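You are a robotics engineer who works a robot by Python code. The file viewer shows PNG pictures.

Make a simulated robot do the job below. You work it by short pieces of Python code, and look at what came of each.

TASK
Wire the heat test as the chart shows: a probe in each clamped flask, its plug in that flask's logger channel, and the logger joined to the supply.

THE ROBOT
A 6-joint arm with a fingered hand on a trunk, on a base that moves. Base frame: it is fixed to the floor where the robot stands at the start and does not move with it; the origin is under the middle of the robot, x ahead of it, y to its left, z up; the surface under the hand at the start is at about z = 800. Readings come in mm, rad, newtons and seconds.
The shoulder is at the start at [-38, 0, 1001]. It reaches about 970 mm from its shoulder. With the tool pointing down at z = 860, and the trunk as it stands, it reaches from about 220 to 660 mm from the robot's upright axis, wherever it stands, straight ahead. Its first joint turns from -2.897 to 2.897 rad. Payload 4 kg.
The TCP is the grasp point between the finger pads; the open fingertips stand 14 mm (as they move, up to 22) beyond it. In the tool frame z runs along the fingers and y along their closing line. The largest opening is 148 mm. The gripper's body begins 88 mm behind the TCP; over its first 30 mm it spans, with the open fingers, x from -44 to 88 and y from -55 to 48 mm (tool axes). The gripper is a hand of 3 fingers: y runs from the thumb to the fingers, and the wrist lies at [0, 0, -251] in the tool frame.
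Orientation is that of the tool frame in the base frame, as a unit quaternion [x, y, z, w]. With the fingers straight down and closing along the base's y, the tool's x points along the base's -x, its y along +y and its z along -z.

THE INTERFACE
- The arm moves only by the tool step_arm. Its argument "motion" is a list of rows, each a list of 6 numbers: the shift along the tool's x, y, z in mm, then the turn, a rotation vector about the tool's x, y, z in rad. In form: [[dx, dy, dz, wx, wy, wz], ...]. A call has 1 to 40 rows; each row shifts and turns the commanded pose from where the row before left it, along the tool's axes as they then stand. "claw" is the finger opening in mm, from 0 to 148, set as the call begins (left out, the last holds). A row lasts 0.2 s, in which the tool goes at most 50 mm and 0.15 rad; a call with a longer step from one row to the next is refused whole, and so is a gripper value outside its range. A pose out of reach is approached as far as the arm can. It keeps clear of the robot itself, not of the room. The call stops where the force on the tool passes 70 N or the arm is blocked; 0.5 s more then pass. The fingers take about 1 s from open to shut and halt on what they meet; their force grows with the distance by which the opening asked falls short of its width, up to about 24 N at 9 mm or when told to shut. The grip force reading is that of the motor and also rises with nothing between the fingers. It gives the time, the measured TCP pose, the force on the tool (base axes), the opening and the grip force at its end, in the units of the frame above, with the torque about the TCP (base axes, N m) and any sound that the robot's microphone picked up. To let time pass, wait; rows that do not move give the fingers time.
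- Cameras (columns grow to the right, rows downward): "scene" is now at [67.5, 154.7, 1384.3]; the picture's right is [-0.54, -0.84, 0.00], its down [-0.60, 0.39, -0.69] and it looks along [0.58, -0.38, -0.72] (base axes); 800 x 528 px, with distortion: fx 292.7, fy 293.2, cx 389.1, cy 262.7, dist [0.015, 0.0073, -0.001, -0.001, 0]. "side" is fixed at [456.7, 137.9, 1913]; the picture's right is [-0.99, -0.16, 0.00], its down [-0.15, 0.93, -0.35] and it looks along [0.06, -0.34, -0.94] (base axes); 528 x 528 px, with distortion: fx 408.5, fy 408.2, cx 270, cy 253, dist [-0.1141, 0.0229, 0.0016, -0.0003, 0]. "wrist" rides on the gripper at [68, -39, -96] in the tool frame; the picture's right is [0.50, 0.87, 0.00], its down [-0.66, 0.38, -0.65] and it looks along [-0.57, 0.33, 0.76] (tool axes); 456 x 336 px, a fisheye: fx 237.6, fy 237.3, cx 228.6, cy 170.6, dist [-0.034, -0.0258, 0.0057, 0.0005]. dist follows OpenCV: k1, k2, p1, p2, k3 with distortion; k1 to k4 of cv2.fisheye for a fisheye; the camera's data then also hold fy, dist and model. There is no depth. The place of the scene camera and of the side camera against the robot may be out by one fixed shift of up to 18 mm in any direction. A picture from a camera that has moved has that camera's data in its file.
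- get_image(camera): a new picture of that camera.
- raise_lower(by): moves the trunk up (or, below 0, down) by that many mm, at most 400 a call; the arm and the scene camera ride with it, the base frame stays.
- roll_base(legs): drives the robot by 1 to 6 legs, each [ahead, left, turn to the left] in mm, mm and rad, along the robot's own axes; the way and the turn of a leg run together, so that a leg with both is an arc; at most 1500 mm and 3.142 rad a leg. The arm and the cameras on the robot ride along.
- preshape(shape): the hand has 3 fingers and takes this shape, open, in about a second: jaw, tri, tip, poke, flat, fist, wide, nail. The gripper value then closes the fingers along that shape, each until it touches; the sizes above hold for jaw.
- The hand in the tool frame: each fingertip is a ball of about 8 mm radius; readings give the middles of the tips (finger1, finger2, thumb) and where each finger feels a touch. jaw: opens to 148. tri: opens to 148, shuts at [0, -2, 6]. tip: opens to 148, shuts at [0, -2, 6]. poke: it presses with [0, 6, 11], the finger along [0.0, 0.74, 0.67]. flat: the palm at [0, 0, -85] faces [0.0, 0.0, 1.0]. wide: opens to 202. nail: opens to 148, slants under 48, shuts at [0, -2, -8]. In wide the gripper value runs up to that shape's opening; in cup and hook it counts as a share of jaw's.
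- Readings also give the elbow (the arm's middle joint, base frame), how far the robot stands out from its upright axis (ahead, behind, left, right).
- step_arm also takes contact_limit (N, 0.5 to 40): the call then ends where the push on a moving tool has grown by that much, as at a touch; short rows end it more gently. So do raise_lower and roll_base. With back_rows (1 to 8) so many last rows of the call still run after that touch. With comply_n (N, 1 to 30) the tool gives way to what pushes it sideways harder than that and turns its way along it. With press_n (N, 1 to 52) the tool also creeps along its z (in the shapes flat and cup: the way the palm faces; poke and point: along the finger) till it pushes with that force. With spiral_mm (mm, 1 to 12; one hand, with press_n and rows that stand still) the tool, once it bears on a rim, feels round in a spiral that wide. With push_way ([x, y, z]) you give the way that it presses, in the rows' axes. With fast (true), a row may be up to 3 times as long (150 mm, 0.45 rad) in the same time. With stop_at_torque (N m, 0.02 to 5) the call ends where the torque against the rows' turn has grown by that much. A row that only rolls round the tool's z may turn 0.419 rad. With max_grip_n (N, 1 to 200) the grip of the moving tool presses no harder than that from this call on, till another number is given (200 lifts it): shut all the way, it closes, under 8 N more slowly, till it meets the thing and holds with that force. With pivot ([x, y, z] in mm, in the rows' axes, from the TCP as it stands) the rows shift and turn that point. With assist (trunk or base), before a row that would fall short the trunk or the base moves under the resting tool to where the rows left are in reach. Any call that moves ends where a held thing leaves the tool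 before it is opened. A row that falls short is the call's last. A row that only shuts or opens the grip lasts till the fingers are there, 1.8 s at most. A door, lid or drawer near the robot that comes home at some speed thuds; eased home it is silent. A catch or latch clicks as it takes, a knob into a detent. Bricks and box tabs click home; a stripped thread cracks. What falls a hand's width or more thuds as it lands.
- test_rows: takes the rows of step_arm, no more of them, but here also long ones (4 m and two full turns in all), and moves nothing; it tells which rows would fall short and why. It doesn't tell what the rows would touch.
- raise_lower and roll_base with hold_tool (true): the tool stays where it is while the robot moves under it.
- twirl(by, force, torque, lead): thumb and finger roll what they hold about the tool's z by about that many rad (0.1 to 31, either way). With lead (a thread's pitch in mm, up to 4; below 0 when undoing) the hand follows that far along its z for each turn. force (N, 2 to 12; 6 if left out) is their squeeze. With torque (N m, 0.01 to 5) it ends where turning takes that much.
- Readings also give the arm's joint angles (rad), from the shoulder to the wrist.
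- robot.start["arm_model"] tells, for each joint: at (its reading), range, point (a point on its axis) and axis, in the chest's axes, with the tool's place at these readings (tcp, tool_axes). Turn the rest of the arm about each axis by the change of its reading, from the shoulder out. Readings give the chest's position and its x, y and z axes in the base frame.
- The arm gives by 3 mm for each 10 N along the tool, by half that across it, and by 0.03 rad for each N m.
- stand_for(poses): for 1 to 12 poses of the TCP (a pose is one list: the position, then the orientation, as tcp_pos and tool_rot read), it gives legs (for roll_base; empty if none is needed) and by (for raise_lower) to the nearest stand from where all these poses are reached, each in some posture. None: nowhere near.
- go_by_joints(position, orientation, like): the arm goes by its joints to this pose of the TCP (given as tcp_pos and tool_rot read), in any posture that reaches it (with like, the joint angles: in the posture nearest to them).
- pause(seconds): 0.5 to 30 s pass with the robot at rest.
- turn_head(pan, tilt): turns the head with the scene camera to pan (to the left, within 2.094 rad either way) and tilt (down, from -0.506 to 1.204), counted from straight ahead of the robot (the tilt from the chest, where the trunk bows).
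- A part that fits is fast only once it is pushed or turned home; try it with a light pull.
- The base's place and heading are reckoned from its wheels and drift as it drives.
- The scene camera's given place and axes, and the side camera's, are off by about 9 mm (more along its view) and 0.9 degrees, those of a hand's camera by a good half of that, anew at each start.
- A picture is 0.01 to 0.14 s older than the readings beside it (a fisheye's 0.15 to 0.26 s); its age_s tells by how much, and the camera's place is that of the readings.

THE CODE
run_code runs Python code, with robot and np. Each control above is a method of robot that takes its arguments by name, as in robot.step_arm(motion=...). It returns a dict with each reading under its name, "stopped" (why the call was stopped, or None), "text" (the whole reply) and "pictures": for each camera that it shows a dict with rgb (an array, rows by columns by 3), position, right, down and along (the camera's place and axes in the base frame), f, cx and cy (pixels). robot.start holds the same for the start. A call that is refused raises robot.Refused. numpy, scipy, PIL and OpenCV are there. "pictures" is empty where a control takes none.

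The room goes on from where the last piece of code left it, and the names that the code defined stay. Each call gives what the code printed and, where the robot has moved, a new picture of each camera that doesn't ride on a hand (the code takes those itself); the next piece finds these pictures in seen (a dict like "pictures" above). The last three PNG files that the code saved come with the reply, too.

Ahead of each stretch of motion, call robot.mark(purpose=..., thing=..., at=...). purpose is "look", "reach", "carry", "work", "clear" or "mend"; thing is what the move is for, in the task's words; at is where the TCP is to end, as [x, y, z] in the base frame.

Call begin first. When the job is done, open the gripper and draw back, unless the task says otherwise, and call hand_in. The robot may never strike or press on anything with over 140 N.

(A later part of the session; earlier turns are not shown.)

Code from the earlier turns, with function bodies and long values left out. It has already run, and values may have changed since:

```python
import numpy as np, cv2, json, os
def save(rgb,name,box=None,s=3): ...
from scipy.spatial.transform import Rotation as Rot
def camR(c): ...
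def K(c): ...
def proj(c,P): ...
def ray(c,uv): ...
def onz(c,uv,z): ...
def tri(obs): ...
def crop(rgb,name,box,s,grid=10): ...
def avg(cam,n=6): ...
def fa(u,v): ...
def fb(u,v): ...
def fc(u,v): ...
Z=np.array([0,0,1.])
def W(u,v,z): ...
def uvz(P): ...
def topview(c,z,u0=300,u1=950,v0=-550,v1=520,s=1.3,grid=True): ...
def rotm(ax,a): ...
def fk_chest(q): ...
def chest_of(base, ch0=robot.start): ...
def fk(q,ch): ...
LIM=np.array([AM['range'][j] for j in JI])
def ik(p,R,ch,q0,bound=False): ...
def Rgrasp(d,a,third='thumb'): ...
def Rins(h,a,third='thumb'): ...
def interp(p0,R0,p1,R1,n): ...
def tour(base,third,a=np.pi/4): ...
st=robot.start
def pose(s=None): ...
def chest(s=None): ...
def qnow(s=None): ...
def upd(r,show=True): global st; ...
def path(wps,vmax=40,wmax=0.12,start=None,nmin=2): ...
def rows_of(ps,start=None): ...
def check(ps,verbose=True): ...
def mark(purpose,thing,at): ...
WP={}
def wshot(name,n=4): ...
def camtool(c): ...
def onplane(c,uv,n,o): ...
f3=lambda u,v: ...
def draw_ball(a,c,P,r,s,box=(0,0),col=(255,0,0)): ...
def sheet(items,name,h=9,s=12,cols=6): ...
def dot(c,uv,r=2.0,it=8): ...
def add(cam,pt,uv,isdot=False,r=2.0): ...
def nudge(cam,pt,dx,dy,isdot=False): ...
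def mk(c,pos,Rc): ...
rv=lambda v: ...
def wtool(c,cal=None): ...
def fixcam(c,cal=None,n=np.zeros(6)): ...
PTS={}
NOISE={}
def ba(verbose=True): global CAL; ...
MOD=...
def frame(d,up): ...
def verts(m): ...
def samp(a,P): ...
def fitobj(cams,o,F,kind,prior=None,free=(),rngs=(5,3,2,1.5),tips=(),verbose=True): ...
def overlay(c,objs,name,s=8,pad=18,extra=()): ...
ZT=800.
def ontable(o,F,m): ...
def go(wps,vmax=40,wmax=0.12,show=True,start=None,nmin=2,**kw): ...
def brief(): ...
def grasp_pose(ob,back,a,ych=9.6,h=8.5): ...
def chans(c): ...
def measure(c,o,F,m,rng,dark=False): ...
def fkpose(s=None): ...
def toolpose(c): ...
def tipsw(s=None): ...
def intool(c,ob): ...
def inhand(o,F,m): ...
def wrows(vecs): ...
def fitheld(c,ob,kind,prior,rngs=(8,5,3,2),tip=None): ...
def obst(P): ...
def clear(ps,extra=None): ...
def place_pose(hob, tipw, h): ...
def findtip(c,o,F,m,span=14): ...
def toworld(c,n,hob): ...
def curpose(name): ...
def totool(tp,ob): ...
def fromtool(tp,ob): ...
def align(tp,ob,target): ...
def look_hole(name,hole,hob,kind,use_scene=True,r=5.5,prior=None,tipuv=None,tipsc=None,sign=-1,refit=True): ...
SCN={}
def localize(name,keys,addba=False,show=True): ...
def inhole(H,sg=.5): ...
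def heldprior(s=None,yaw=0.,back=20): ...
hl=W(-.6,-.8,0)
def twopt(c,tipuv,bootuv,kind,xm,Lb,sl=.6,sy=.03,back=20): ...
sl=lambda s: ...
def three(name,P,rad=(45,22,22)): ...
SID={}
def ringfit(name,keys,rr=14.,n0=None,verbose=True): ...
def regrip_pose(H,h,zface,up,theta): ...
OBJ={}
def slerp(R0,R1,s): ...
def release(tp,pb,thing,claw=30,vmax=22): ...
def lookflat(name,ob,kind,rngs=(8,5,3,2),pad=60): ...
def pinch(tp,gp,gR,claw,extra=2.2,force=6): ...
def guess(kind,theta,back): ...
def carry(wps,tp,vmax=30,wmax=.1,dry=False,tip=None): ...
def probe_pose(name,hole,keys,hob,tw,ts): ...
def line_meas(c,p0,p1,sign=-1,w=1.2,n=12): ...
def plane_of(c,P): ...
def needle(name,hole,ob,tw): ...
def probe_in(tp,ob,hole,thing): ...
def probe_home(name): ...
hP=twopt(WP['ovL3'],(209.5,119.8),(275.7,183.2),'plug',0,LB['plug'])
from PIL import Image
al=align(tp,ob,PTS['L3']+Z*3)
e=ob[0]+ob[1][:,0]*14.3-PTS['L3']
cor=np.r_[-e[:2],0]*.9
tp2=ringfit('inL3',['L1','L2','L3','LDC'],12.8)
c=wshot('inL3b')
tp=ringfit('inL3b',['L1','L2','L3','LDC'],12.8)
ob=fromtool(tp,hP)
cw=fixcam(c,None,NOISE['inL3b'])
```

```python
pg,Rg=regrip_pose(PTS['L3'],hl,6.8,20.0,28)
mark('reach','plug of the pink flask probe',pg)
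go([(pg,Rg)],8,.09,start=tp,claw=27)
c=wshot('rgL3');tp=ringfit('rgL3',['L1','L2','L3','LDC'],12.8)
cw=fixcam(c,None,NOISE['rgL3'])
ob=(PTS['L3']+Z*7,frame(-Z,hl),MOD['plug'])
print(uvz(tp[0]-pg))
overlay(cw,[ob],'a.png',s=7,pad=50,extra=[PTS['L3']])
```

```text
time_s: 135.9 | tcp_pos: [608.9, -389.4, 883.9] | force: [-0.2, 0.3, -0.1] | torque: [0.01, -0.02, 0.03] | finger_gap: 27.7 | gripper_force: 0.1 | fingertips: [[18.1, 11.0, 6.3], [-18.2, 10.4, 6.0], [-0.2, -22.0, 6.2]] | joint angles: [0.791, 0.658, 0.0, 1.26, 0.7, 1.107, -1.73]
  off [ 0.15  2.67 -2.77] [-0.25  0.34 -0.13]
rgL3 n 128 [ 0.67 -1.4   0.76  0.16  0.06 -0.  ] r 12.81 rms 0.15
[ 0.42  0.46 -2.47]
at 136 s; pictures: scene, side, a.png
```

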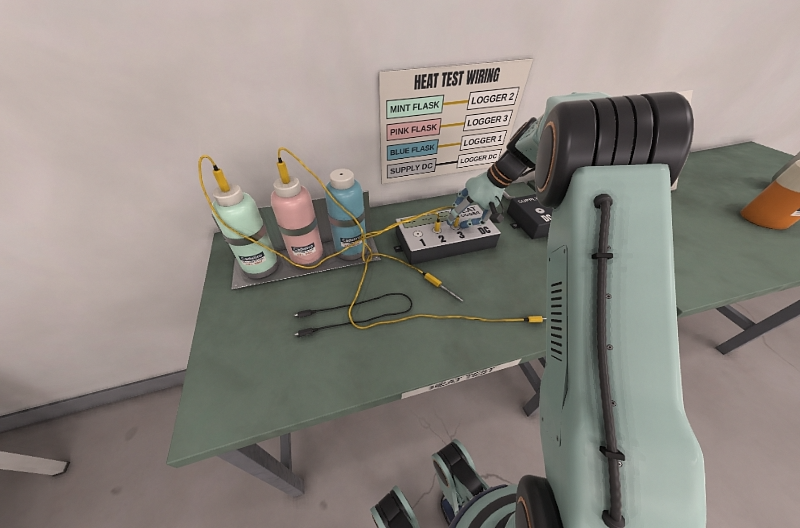

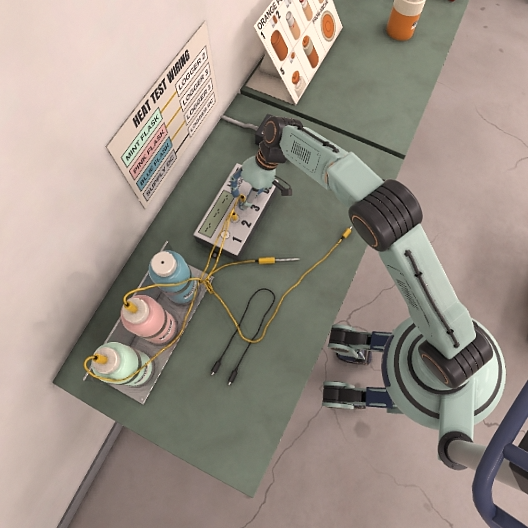

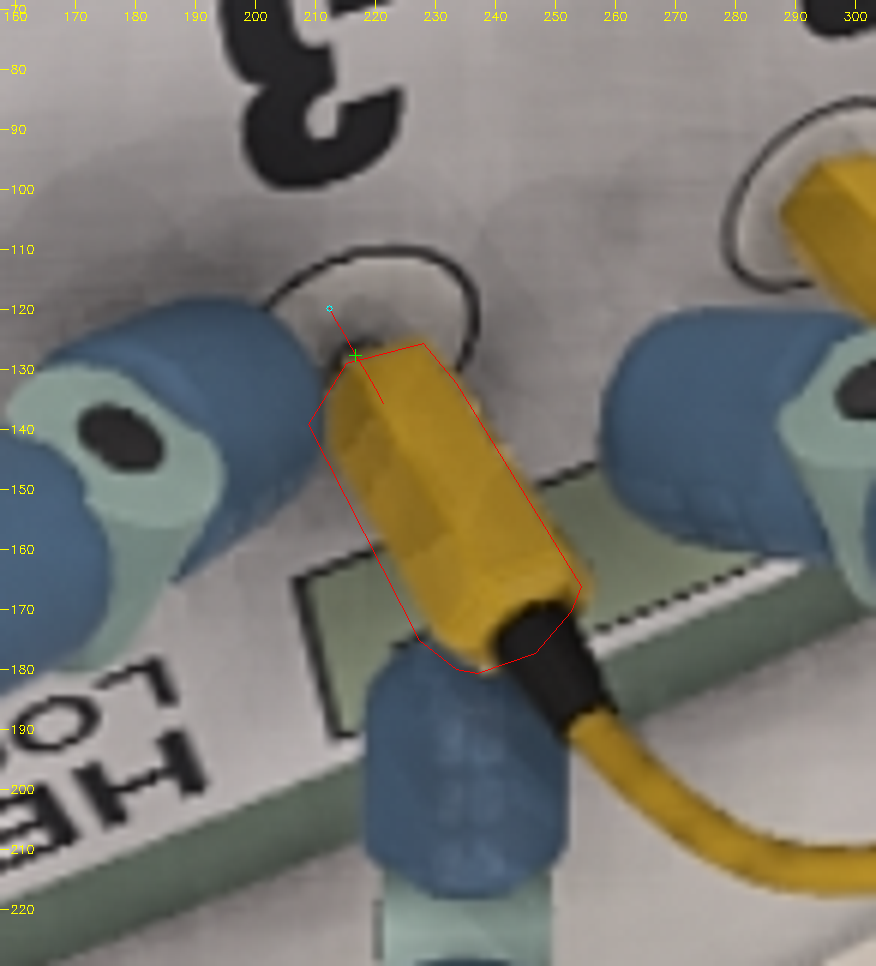

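```python
mark('work','plug of the pink flask probe',pg-Z*8)
upd(robot.step_arm(motion=wrows([pg-tp[0],0*Z,0*Z,0*Z]),claw=0,max_grip_n=18),False);brief();z0=pose()[0]
upd(robot.step_arm(motion=wrows([-Z*2]*4+[-Z*1.5]*4),contact_limit=12),False);brief()
c=wshot('hmL3');tp=ringfit('hmL3',['L1','L2','L3','LDC'],12.8);print(tp[0]-z0)
cw=fixcam(c,None,NOISE['hmL3'])
overlay(cw,[(PTS['L3'],frame(-Z,hl),MOD['plug'])],'a.png',s=7,pad=50,extra=[PTS['L3']])
```

```text
time_s: 137.2 | tcp_pos: [608.7, -391.4, 885.7] | force: [-2.3, -1.0, 0.1] | mean force: [-1.01, -0.61, -0.03] | torque: [-0.09, 0.09, 0.02] | finger_gap: 10.5 | gripper_force: 18.1 | fingertips: [[11.7, 5.9, 5.3], [-9.3, 6.1, 5.2], [-0.6, -13.2, 5.1]] | touch: [[7.2, 3.7, 4.7], [-6.3, 2.1, 4.1], [-0.4, -7.6, 6.7]] | joint angles: [0.792, 0.654, 0.0, 1.26, 0.696, 1.11, -1.728]
time_s: 139.5 | tcp_pos: [608.6, -392.4, 880.3] | force: [-3.6, 0.6, 3.2] | torque: [0.0, 0.1, 0.06] | finger_gap: 11.0 | gripper_force: 18.0 | fingertips: [[11.7, 5.9, 5.3], [-9.3, 6.1, 5.2], [0.0, -11.4, 5.1]] | touch: [[7.2, 4.2, 4.5], [-4.8, 3.3, 4.5], [-0.6, -7.8, 6.9]] | joint angles: [0.792, 0.665, 0.0, 1.258, 0.702, 1.105, -1.737] | heard: snap | stopped in row 8: the force on the tool changed by as much as was asked; the commanded pose now lies on the row's line, as far along as the tool got
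hmL3 n 153 [-0.62 -1.19  0.54 -0.    0.21  0.17] r 12.84 rms 0.16
[-0.77 -1.79 -5.49]
at 139 s; pictures: scene, side, a.png
```

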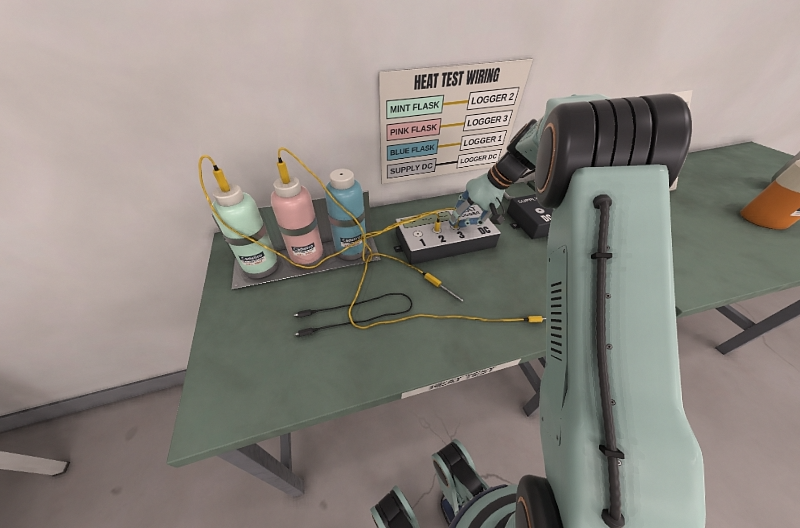

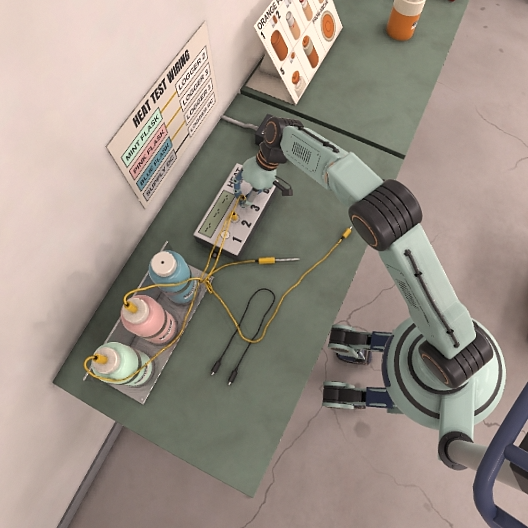

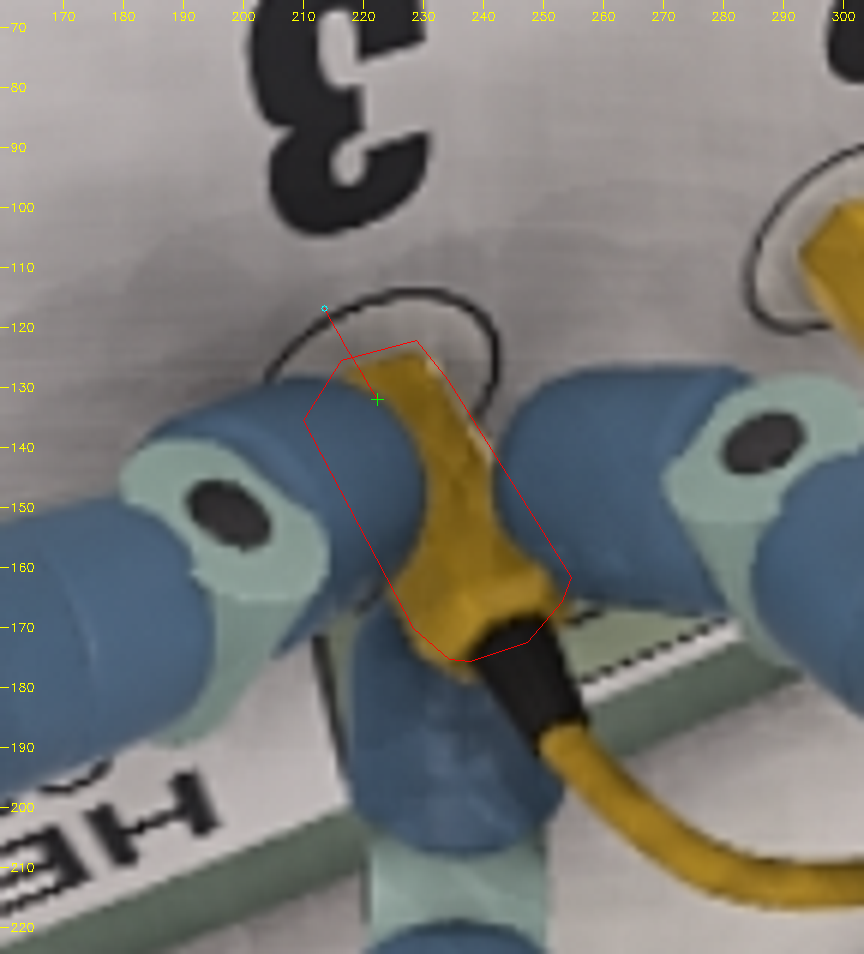

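```python
SCN['c0']=avg('scene');SID['c0']=avg('side')
cs=fixcam(SCN['c0']);ci=fixcam(SID['c0'],None,NOISE['SI'])
a=topview(cs,805,u0=330,u1=800,v0=-330,v1=330,s=2);Image.fromarray(a).save('a.png')
b=topview(ci,805,u0=330,u1=800,v0=-330,v1=330,s=2);Image.fromarray(b).save('b.png')
crop(SCN['c0']['rgb'],'c.png',(280,160,480,350),6)
print(uvz(OBJ['Cprobe'][0]),uvz(OBJ['Cprobe'][1][:,0]))
```

```text
[553.07 -87.82 807.97] [-0.87 -0.49 -0.  ]
at 139 s; pictures: a.png, b.png, c.png
```

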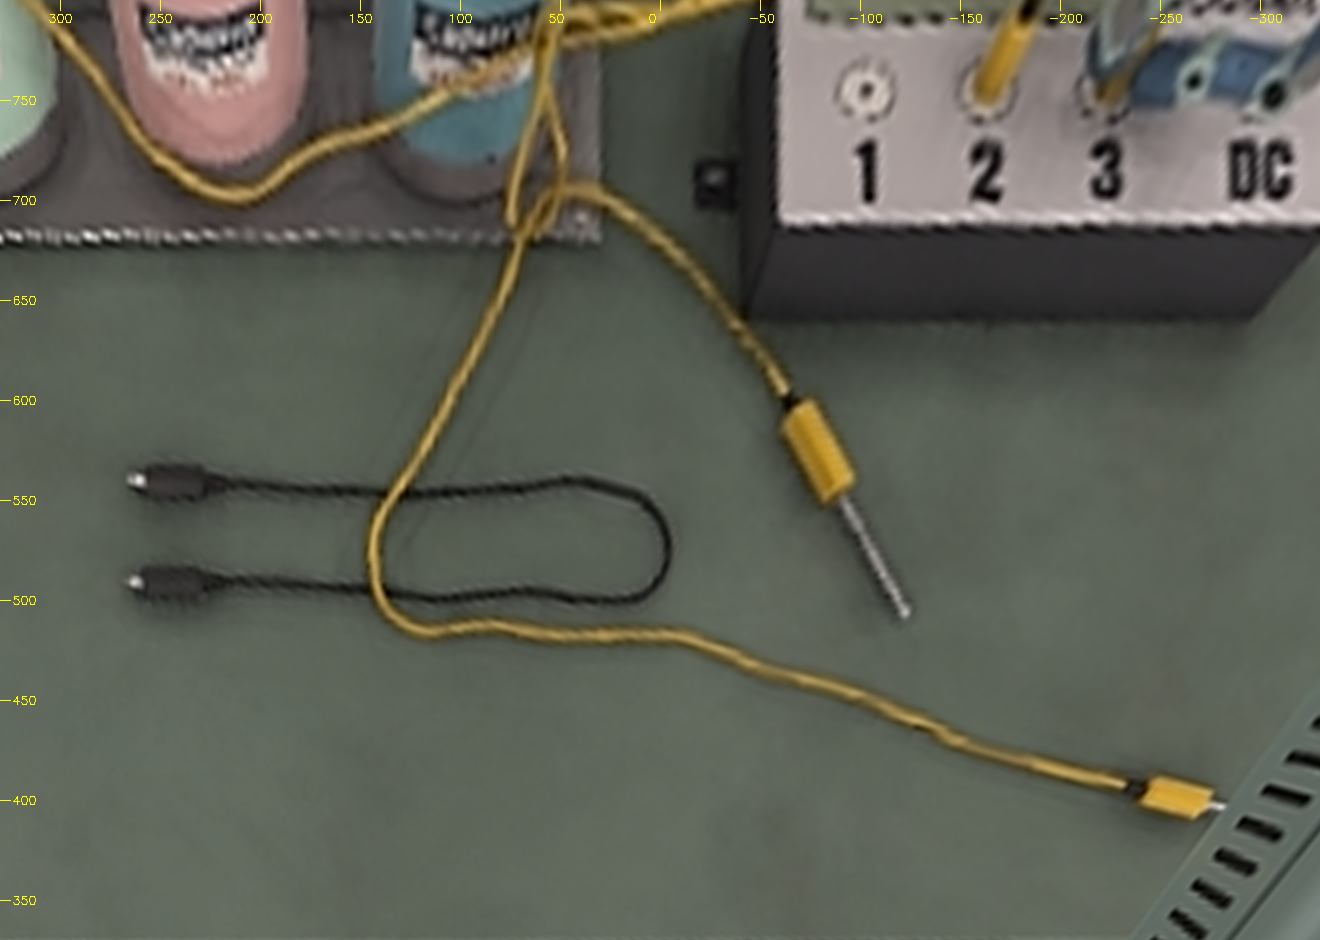

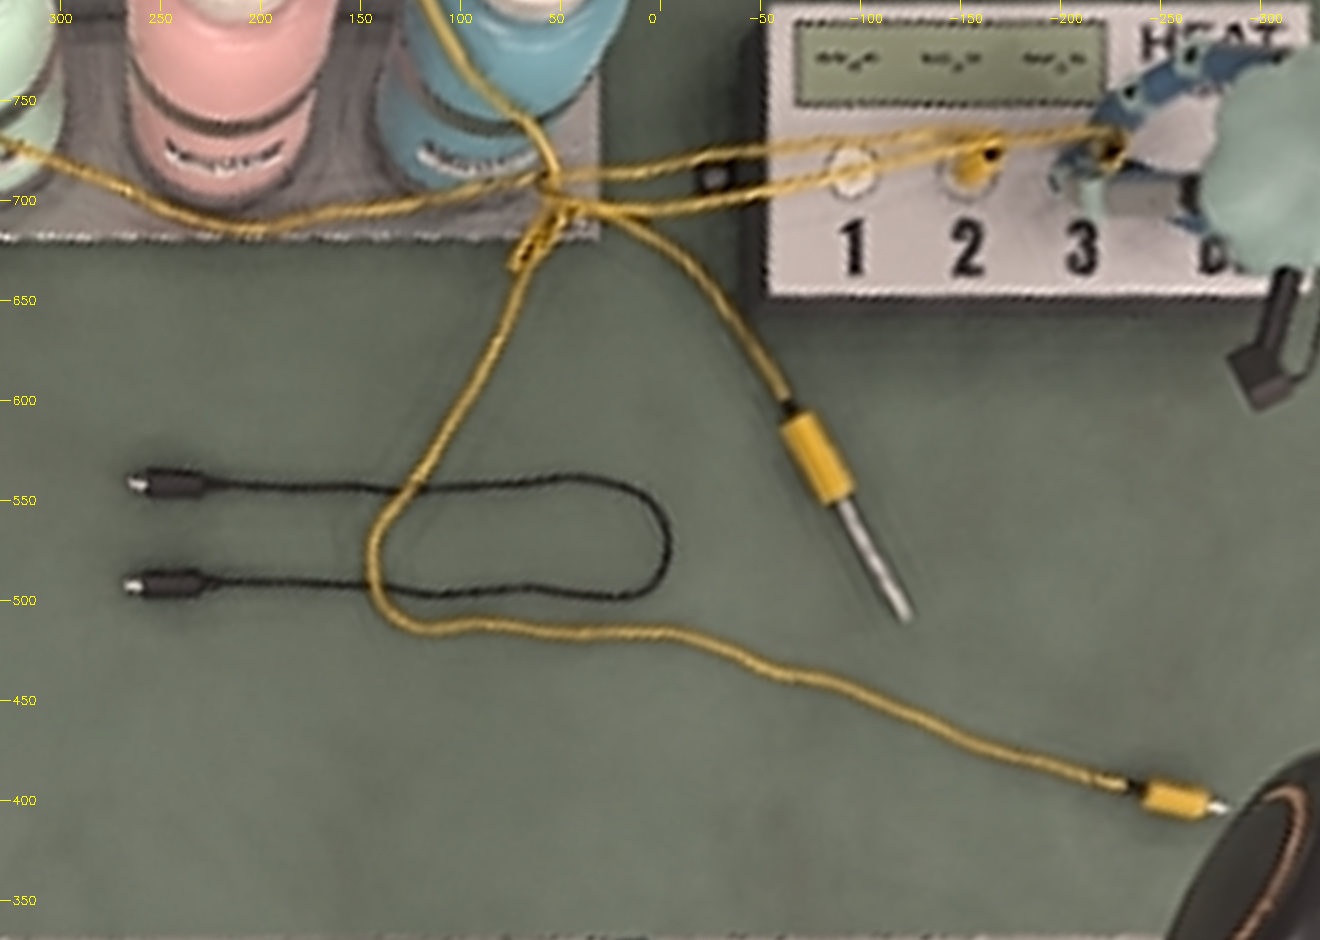

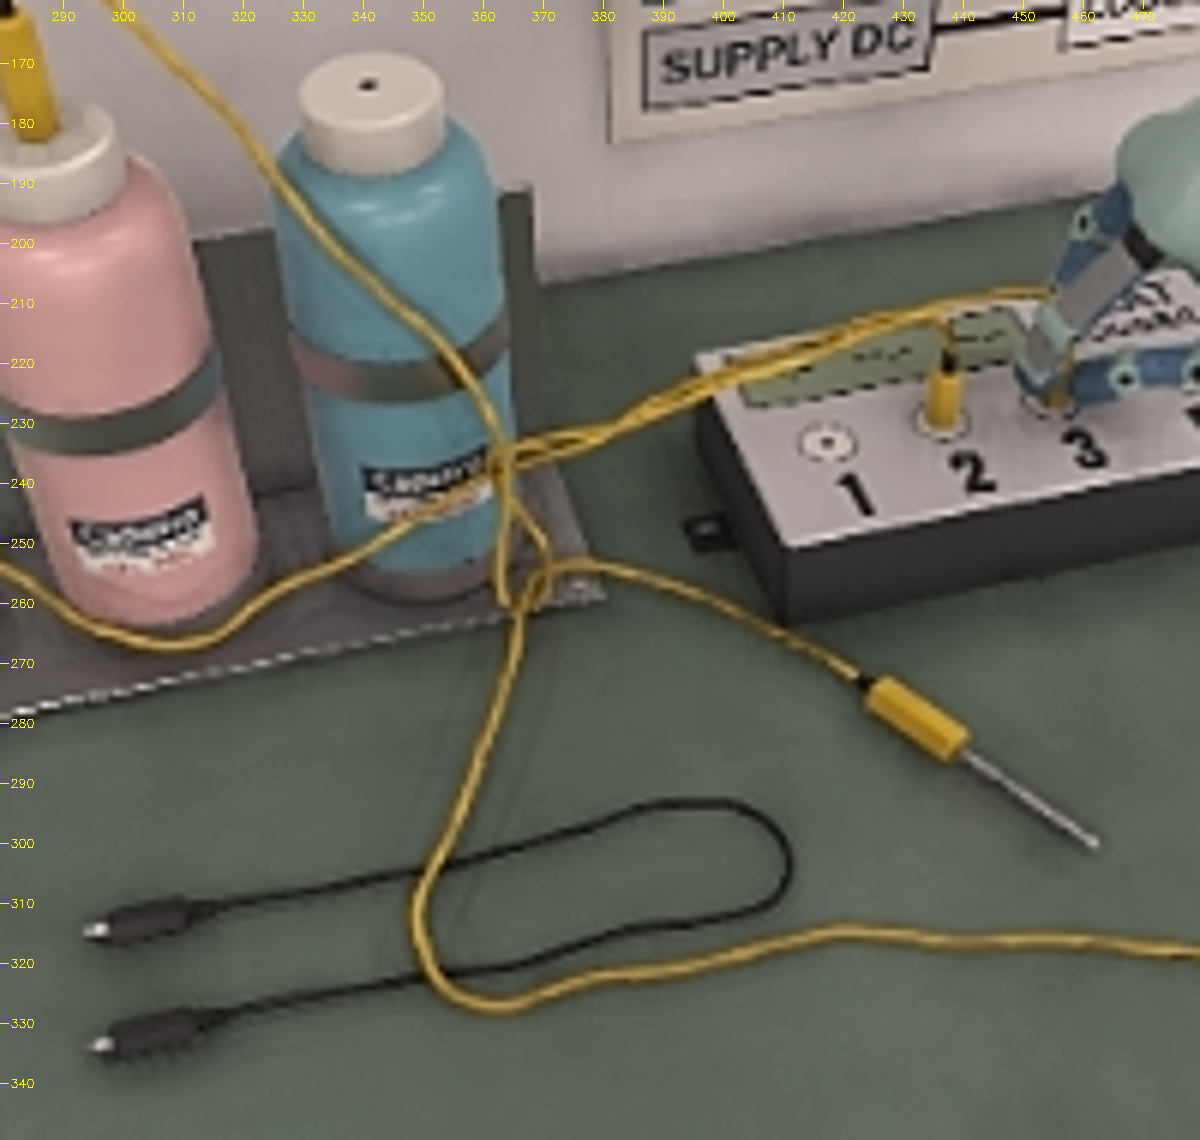

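```python
o=OBJ['Cprobe'];oC=fitobj([cs,ci],o[0],o[1],'probe',ontable,rngs=(3,2,1.5));print(uvz(oC[0]),uvz(oC[1][:,0]))
def pen_pose(ob,back=21.,yax=-5.8,h=8.5):
    o,F,m=ob;d=F[:,0].copy();d[2]=0;d/=np.linalg.norm(d);R=np.array([-d,np.cross(-Z,-d),-Z]).T
    ch=o-d*back;ch[2]=ZT+h
    return ch-R@np.array([0,yax,6.3]),R
gp,gR=pen_pose(oC);print(uvz(gp),gR,LIM.T,st['shape'] if 'shape' in st else '')
p0,R0=tp
pb=p0+Z*40+hl*40
wps=[(pb,R0),(W(600,-170,925),slerp(R0,gR,.5)),(gp+Z*60,gR),(gp+Z*22,gR)]
ps=path(wps,30,.13,start=tp);qs=check(ps);clear(ps)
hC=(np.array([-21,-5.8,6.5]),frame(np.array([-1.,0,0]),[0,0,-1]),MOD['probe'])
for hh in [(-.87,-.5),(-1,-.2),(-1,0),(-1,.2)]:
    p1,R1=place_pose(hC,PTS['blue']+Z*15,W(*hh,0))
    q=qs[-1]
    for s in np.linspace(0,1,15): q,e=ik(gp+(p1-gp)*s+Z*60*np.sin(np.pi*s),slerp(gR,R1,s),chest(),q)
    print(hh,uvz(p1),q,e)
```

```text
probe n [22, 17] rms 0.55 o [ 501.22 -249.11  807.97] d [-97.9 -20.2  -0. ] up [ 0. -0.  1.] {}
[552.78 -87.81 807.97] [-0.87 -0.49 -0.  ]
[573.95 -82.68 814.8 ] [[ 0.98  0.2  -0.  ]
 [ 0.2  -0.98 -0.  ]
 [-0.    0.   -1.  ]] [[-2.86 -1.47  0.03 -2.86 -2.01 -3.  ]
 [ 2.86  2.06  2.57  2.86  2.01  3.  ]] jaw
rows 22 qend [0.46 0.38 1.78 0.12 0.81 0.83] err 0.000 margin [1.98 1.39 0.79 2.16 0.81 1.24] min|q5| 0.81 maxdq [0.04 0.07 0.12 0.06 0.06 0.19]
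clear {'palm': (59, 'logger', 21), 'cuff': (128, 'logger', 21), 'wrist': (155, 'blue', 21), 'cam': (72, 'logger', 21), 'k1': (19, 'logger', 21), 'k2': (66, 'table', 21), 'kt': (37, 'logger', 0)}
(-0.87, -0.5) [ 738.45   91.44 1141.89] [ 0.38  0.17  1.94  2.37  0.93 -0.96] 1.6979465206803958e-15
(-1, -0.2) [ 735.96   92.74 1141.89] [ 0.18  0.1   2.03  3.03  0.76 -1.46] 1.2432181410099335e-15
(-1, 0) [ 734.69   93.9  1141.89] [ 0.05  0.1   2.02  3.5   0.78 -1.82] 9.51840602694378e-16
(-1, 0.2) [ 733.68   95.29 1141.89] [-0.07  0.14  1.96 -2.38  0.89  4.16] 1.4212360171762368e-15
at 139 s; pictures: none, as the robot has not moved
```

```python
def simq(ps,q):
    qs=[q];em=0
    for p,R in ps: q,e=ik(p,R,chest(),q);qs.append(q);em=max(em,e)
    qs=np.array(qs);print('rows',len(ps),'qend',q,'err %.3f'%em,'margin',np.minimum(qs-LIM[:,0],LIM[:,1]-qs).min(0),'min|q5| %.2f'%np.abs(qs[:,4]).min(),'maxdq',np.abs(np.diff(qs,axis=0)).max(0));return q
qg=simq(ps+[(gp,gR)],qnow())
for hh in [(-.3,-1),(-.1,-1),(0.1,-1)]:
    hb=W(*hh,0);hb/=np.linalg.norm(hb)
    p1,R1=place_pose(hC,PTS['blue']+Z*15,hb)
    wps=[(gp+Z*60,slerp(gR,R1,.08)),(W(630,-60,1020),slerp(gR,R1,.55)),(W(700,-5,1135),slerp(gR,R1,.92)),(p1,R1)]
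    pp=path(wps,28,.1,start=(gp,gR));print(hh);q=simq(pp,qg);clear(pp[2:],np.array([-91,-6,6.5]))
    pg,Rg=regrip_pose(PTS['blue'],hb,40.5,28,36)
    Rg2=Rg@rotm([0,0,1],2*np.pi/3);Rg3=Rg@rotm([0,0,1],-2*np.pi/3)
    for RR in(Rg,Rg2,Rg3):
        print('   regrip turn %.2f'%Rot.from_matrix(R1.T@RR).magnitude(),end=' ');simq(path([(pg,RR)],8,.09,start=(p1-Z*45,R1)),q)
```

```text
rows 23 qend [0.46 0.42 1.79 0.13 0.76 0.82] err 0.000 margin [1.98 1.39 0.78 2.16 0.81 1.24] min|q5| 0.76 maxdq [0.04 0.07 0.12 0.06 0.06 0.19]
(-0.3, -1)
rows 23 qend [ 0.56  0.59  1.23  1.68  1.57 -0.42] err 0.000 margin [2.05 1.47 0.76 1.18 0.35 2.18] min|q5| 0.76 maxdq [0.05 0.05 0.06 0.11 0.07 0.14]
clear {'palm': (81, 'blue', 20), 'cuff': (141, 'blue', 20), 'wrist': (189, 'blue', 20), 'cam': (100, 'blue', 0), 'k1': (56, 'logger', 0), 'k2': (57, 'blue', 20), 'kt': (99, 'blue', 20), 'tip': (14, 'blue', 18)}
   regrip turn 1.78 rows 22 qend [ 0.4   0.57  0.74  0.69  1.51 -1.36] err 0.000 margin [2.31 1.33 0.58 1.18 0.33 1.65] min|q5| 1.51 maxdq [0.01 0.05 0.06 0.05 0.03 0.11]
   regrip turn 1.07 rows 14 qend [0.4  0.57 0.74 0.69 1.51 0.74] err 0.000 margin [2.31 1.44 0.7  1.18 0.44 2.26] min|q5| 1.33 maxdq [0.02 0.03 0.09 0.09 0.05 0.12]
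   regrip turn 2.68 rows 32 qend [0.4  0.57 0.74 0.69 1.51 2.83] err 0.000 margin [2.31 1.44 0.7  1.15 0.44 0.17] min|q5| 0.94 maxdq [0.01 0.04 0.08 0.07 0.07 0.15]
(-0.1, -1)
rows 24 qend [ 0.55  0.75  0.92  1.63  1.73 -0.27] err 0.000 margin [2.05 1.3  0.77 1.23 0.19 2.18] min|q5| 0.76 maxdq [0.05 0.06 0.09 0.11 0.07 0.14]
clear {'palm': (81, 'blue', 21), 'cuff': (141, 'blue', 21), 'wrist': (143, 'wall', 21), 'cam': (99, 'blue', 0), 'k1': (55, 'logger', 0), 'k2': (57, 'blue', 21), 'kt': (99, 'blue', 21), 'tip': (14, 'blue', 19)}
   regrip turn 1.78 rows 22 qend [ 0.4   0.84  0.21  0.73  1.82 -1.35] err 0.053 margin [2.31 1.01 0.18 1.23 0.11 1.66] min|q5| 1.73 maxdq [0.01 0.06 0.16 0.05 0.03 0.11]
   regrip turn 1.07 rows 14 qend [0.4  0.84 0.21 0.73 1.82 0.75] err 0.002 margin [2.31 1.22 0.18 1.23 0.19 2.25] min|q5| 1.54 maxdq [0.02 0.08 0.18 0.08 0.08 0.11]
   regrip turn 2.68 rows 32 qend [0.4  0.84 0.21 0.73 1.82 2.84] err 0.002 margin [2.31 1.22 0.18 1.23 0.19 0.16] min|q5| 1.16 maxdq [0.01 0.09 0.18 0.06 0.09 0.13]
(0.1, -1)
rows 24 qend [0.53 1.1  0.21 1.7  1.88 0.09] err 0.011 margin [2.07 0.95 0.18 1.16 0.02 2.18] min|q5| 0.76 maxdq [0.05 0.08 0.16 0.11 0.08 0.15]
clear {'palm': (81, 'blue', 21), 'cuff': (111, 'wall', 21), 'wrist': (92, 'wall', 21), 'cam': (100, 'blue', 0), 'k1': (56, 'logger', 0), 'k2': (57, 'blue', 21), 'kt': (99, 'blue', 21), 'tip': (14, 'blue', 20)}
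   regrip turn 1.78 rows 22 qend [ 0.4   0.86  0.21  0.75  1.88 -1.51] err 0.155 margin [2.33 0.9  0.18 1.16 0.02 1.49] min|q5| 1.88 maxdq [0.01 0.06 0.   0.05 0.02 0.09]
   regrip turn 1.07 rows 14 qend [0.4  0.86 0.21 0.75 1.88 0.59] err 0.074 margin [ 2.33  0.8  -0.1   1.16  0.13  2.42] min|q5| 1.85 maxdq [0.02 0.15 0.21 0.1  0.02 0.06]
   regrip turn 2.68 rows 32 qend [0.4  0.86 0.21 0.75 1.88 2.68] err 0.074 margin [ 2.32  0.57 -0.76  1.15  0.1   0.32] min|q5| 1.66 maxdq [0.01 0.19 0.27 0.05 0.04 0.14]
at 139 s; pictures: none, as the robot has not moved
```

```python
s1=release(tp,p0+Z*40+hl*40,'plug of the pink flask probe',claw=34)
mark('reach','probe for the blue flask',gp)
wps=[(W(610,-165,915),slerp(R0,gR,.5)),(gp+Z*55,gR),(gp+Z*20,gR)]
go(wps,30,.13,start=s1,claw=43)
oC2=lookflat('hovC',oC,'probe')
save(WP['hovC']['rgb'],'b.png',None,2.5)
gp,gR=pen_pose(oC2);tp=curpose('hovC');print(gR.T@(gp-tp[0]))
```

```text
time_s: 142.5 | tcp_pos: [575.5, -414.0, 918.7] | force: [-0.2, 0.3, 0.1] | torque: [-0.04, 0.01, 0.0] | finger_gap: 35.4 | gripper_force: 0.0 | fingertips: [[22.0, 11.5, 5.9], [-22.7, 13.3, 5.6], [0.3, -23.8, 5.6]] | joint angles: [0.866, 0.611, 0.0, 1.26, 0.689, 1.187, -1.759]
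time_s: 146.7 | tcp_pos: [524.4, -247.9, 832.5] | force: [-0.1, 0.5, 0.9] | torque: [0.03, 0.03, 0.02] | finger_gap: 44.1 | gripper_force: 0.0 | fingertips: [[25.8, 15.2, 6.8], [-26.4, 15.0, 5.9], [0.4, -30.3, 6.2]] | joint angles: [0.457, 0.384, 0.0, 1.782, 0.12, 0.801, 0.834]
  off [ 1.45  2.65 -2.3 ] [ 0.    0.   -0.06]
probe n [83] rms 1.34 o [ 500.32 -248.57  807.8 ] d [-98.  -20.1   0.1] up [ 0.02 -0.1   0.99] {}
moved [-1.01  0.25 -0.18]
[-2.75  1.81 17.32]
at 147 s; pictures: scene, side, a.png, b.png
```

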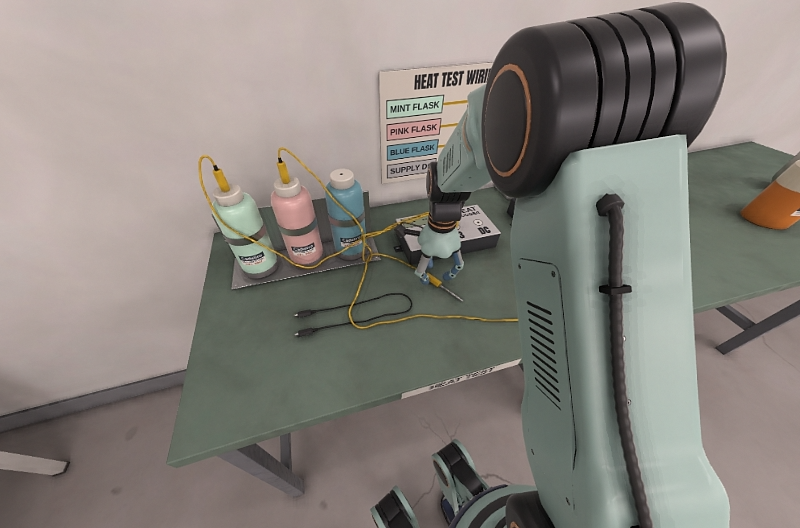

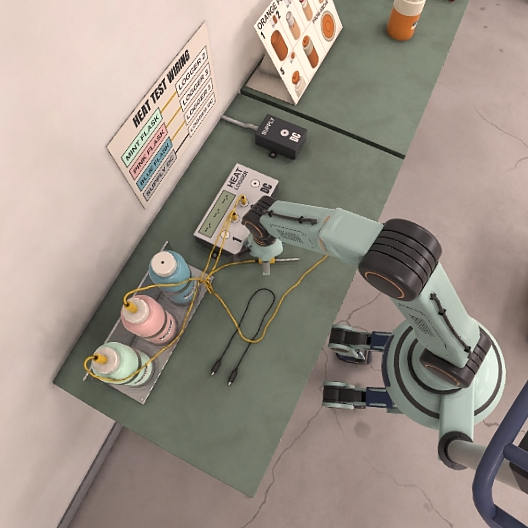

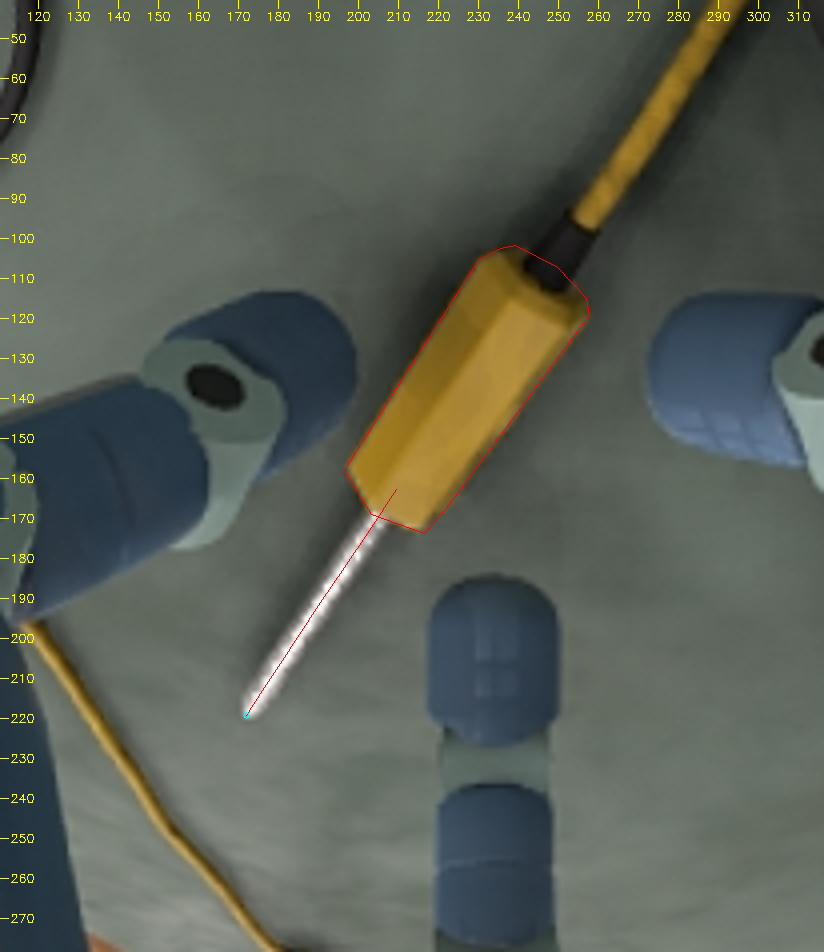

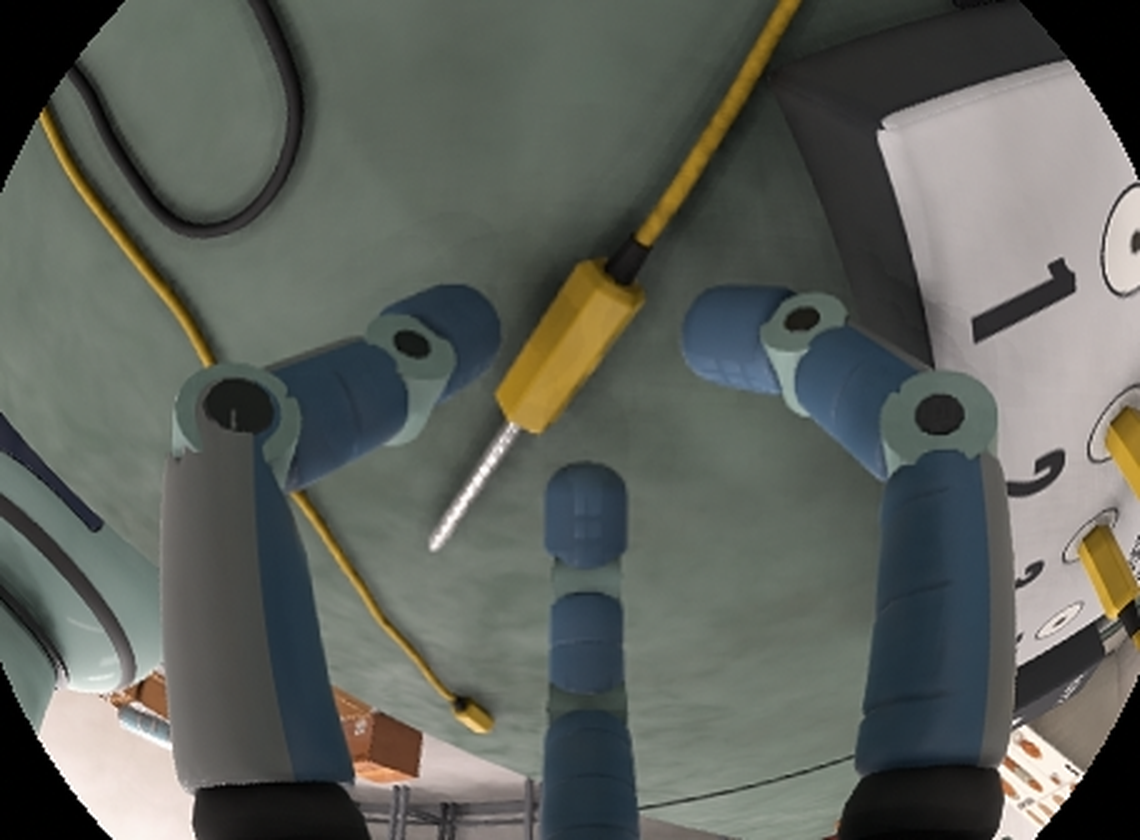

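```python
gp,gR=pen_pose(oC2,back=20.5,yax=-6.3)
pinch(tp,gp,gR,43,extra=1.2,force=8)
c=wshot('gC');save(c['rgb'],'a.png',(120,50,340,280),4);print(toolpose(c)[0]-gp)
```

```text
time_s: 149.2 | tcp_pos: [520.8, -251.6, 815.0] | force: [-0.1, 0.6, 0.9] | torque: [0.02, -0.03, -0.02] | finger_gap: 44.6 | gripper_force: 0.0 | fingertips: [[25.8, 15.2, 6.8], [-26.4, 15.0, 5.9], [0.4, -30.3, 6.2]] | touch: [-, [-24.9, 14.1, 14.9], -] | joint angles: [0.464, 0.41, 0.0, 1.799, 0.127, 0.757, 0.817] | stopped in row 9: the force on the tool changed by as much as was asked; the commanded pose now lies on the row's line, as far along as the tool got
time_s: 151.3 | tcp_pos: [520.5, -250.1, 813.9] | force: [-1.0, -0.3, 2.7] | mean force: [-0.62, -0.45, 2.52] | torque: [0.0, -0.02, 0.0] | finger_gap: 24.8 | gripper_force: 8.1 | fingertips: [[10.4, 8.4, 2.7], [-7.3, 7.3, 1.8], [-0.9, -20.8, 4.9]] | touch: [[10.7, 1.6, 5.8], [-7.8, 1.6, 6.3], [0.3, -15.0, 7.4]] | joint angles: [0.463, 0.412, 0.0, 1.799, 0.127, 0.757, 0.819]
[-0.76  0.07 -0.33]
at 151 s; pictures: scene, side, a.png
```

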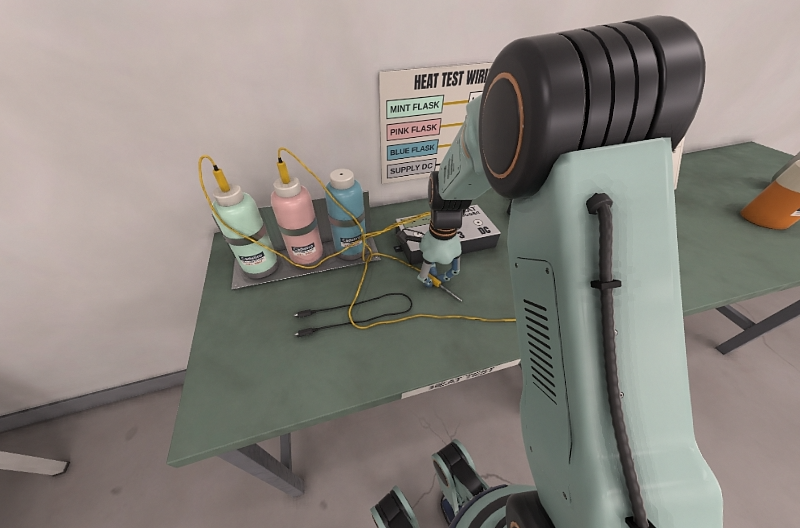

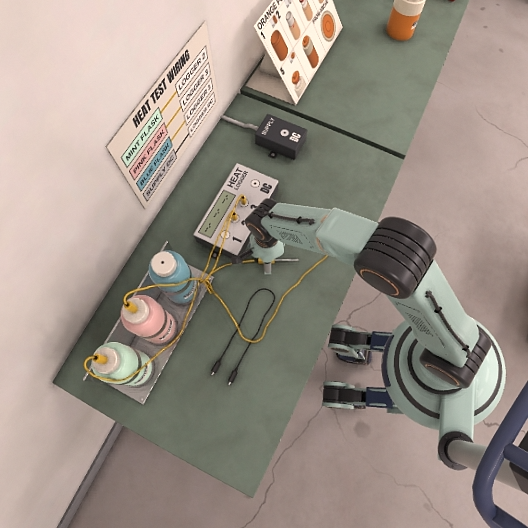

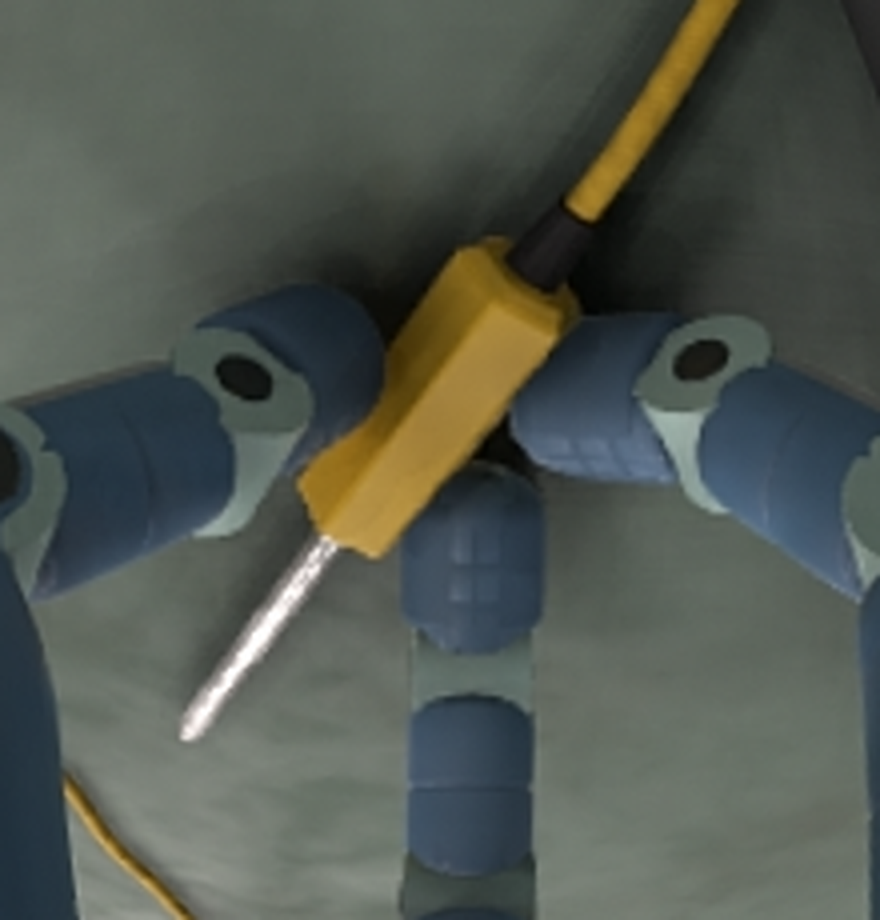

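```python
cc=fixcam(WP['gC']);o=fitobj([cc],oC2[0],oC2[1],'probe',ontable,rngs=(4,3,2),verbose=False);uv=findtip(cc,*o,span=6)
o=fitobj([cc],o[0],o[1],'probe',ontable,rngs=(2.5,2),tips=[(cc,uv,.6)]);tp=curpose('gC');hC=totool(tp,o);print(hC[0],hC[1][:,0],uv)
hb=W(-.35,-.94,0);hb/=np.linalg.norm(hb)
p1,R1=place_pose(hC,PTS['blue']+Z*15,hb)
mark('carry','probe for the blue flask',p1)
wA=[(gp+Z*60,slerp(gR,R1,.08)),(W(625,-62,1000),slerp(gR,R1,.5))]
carry(wA,tp,26,.1,dry=True,tip=np.array([-91,-6,6.5]))
carry(wA,tp,26,.1)
c=wshot('midC');save(c['rgb'],'a.png',None,2.5)
SCN['midC']=avg('scene');crop(SCN['midC']['rgb'],'b.png',(270,120,490,340),5)
```

```text
probe n [66] rms 1.01 o [ 500.41 -248.7   807.99] d [-98.5 -17.4   1.3] up [ 0.02 -0.02  1.  ] {}
[-19.72  -5.94   6.44] [-1.   -0.03 -0.01] [165.11 234.44]
rows 14 qend [ 0.78  0.27  1.73  1.06  1.18 -0.23] err 0.000 margin [2.09 1.65 0.74 1.8  0.83 2.18] min|q5| 0.76 maxdq [0.04 0.05 0.02 0.11 0.05 0.13]
clear {'palm': (73, 'logger', 0), 'cuff': (144, 'logger', 0), 'wrist': (176, 'blue', 0), 'cam': (90, 'logger', 0), 'k1': (34, 'logger', 0), 'k2': (77, 'table', 0), 'kt': (81, 'table', 0), 'tip': (38, 'table', 0)}
time_s: 154.5 | tcp_pos: [576.8, -249.0, 1000.3] | force: [0.4, -0.8, -0.4] | torque: [-0.05, 0.03, -0.02] | finger_gap: 17.2 | gripper_force: 4.7 | fingertips: [[8.7, 6.7, 2.0], [-6.0, 6.9, 4.0], [0.0, -19.0, 6.4]] | touch: [[6.7, 3.0, 8.1], [-4.7, 2.3, 7.3], [-0.1, -12.7, 9.3]] | joint angles: [0.782, 0.272, 0.0, 1.726, 1.058, 1.185, -0.234]
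at 155 s; pictures: scene, side, a.png, b.png
```

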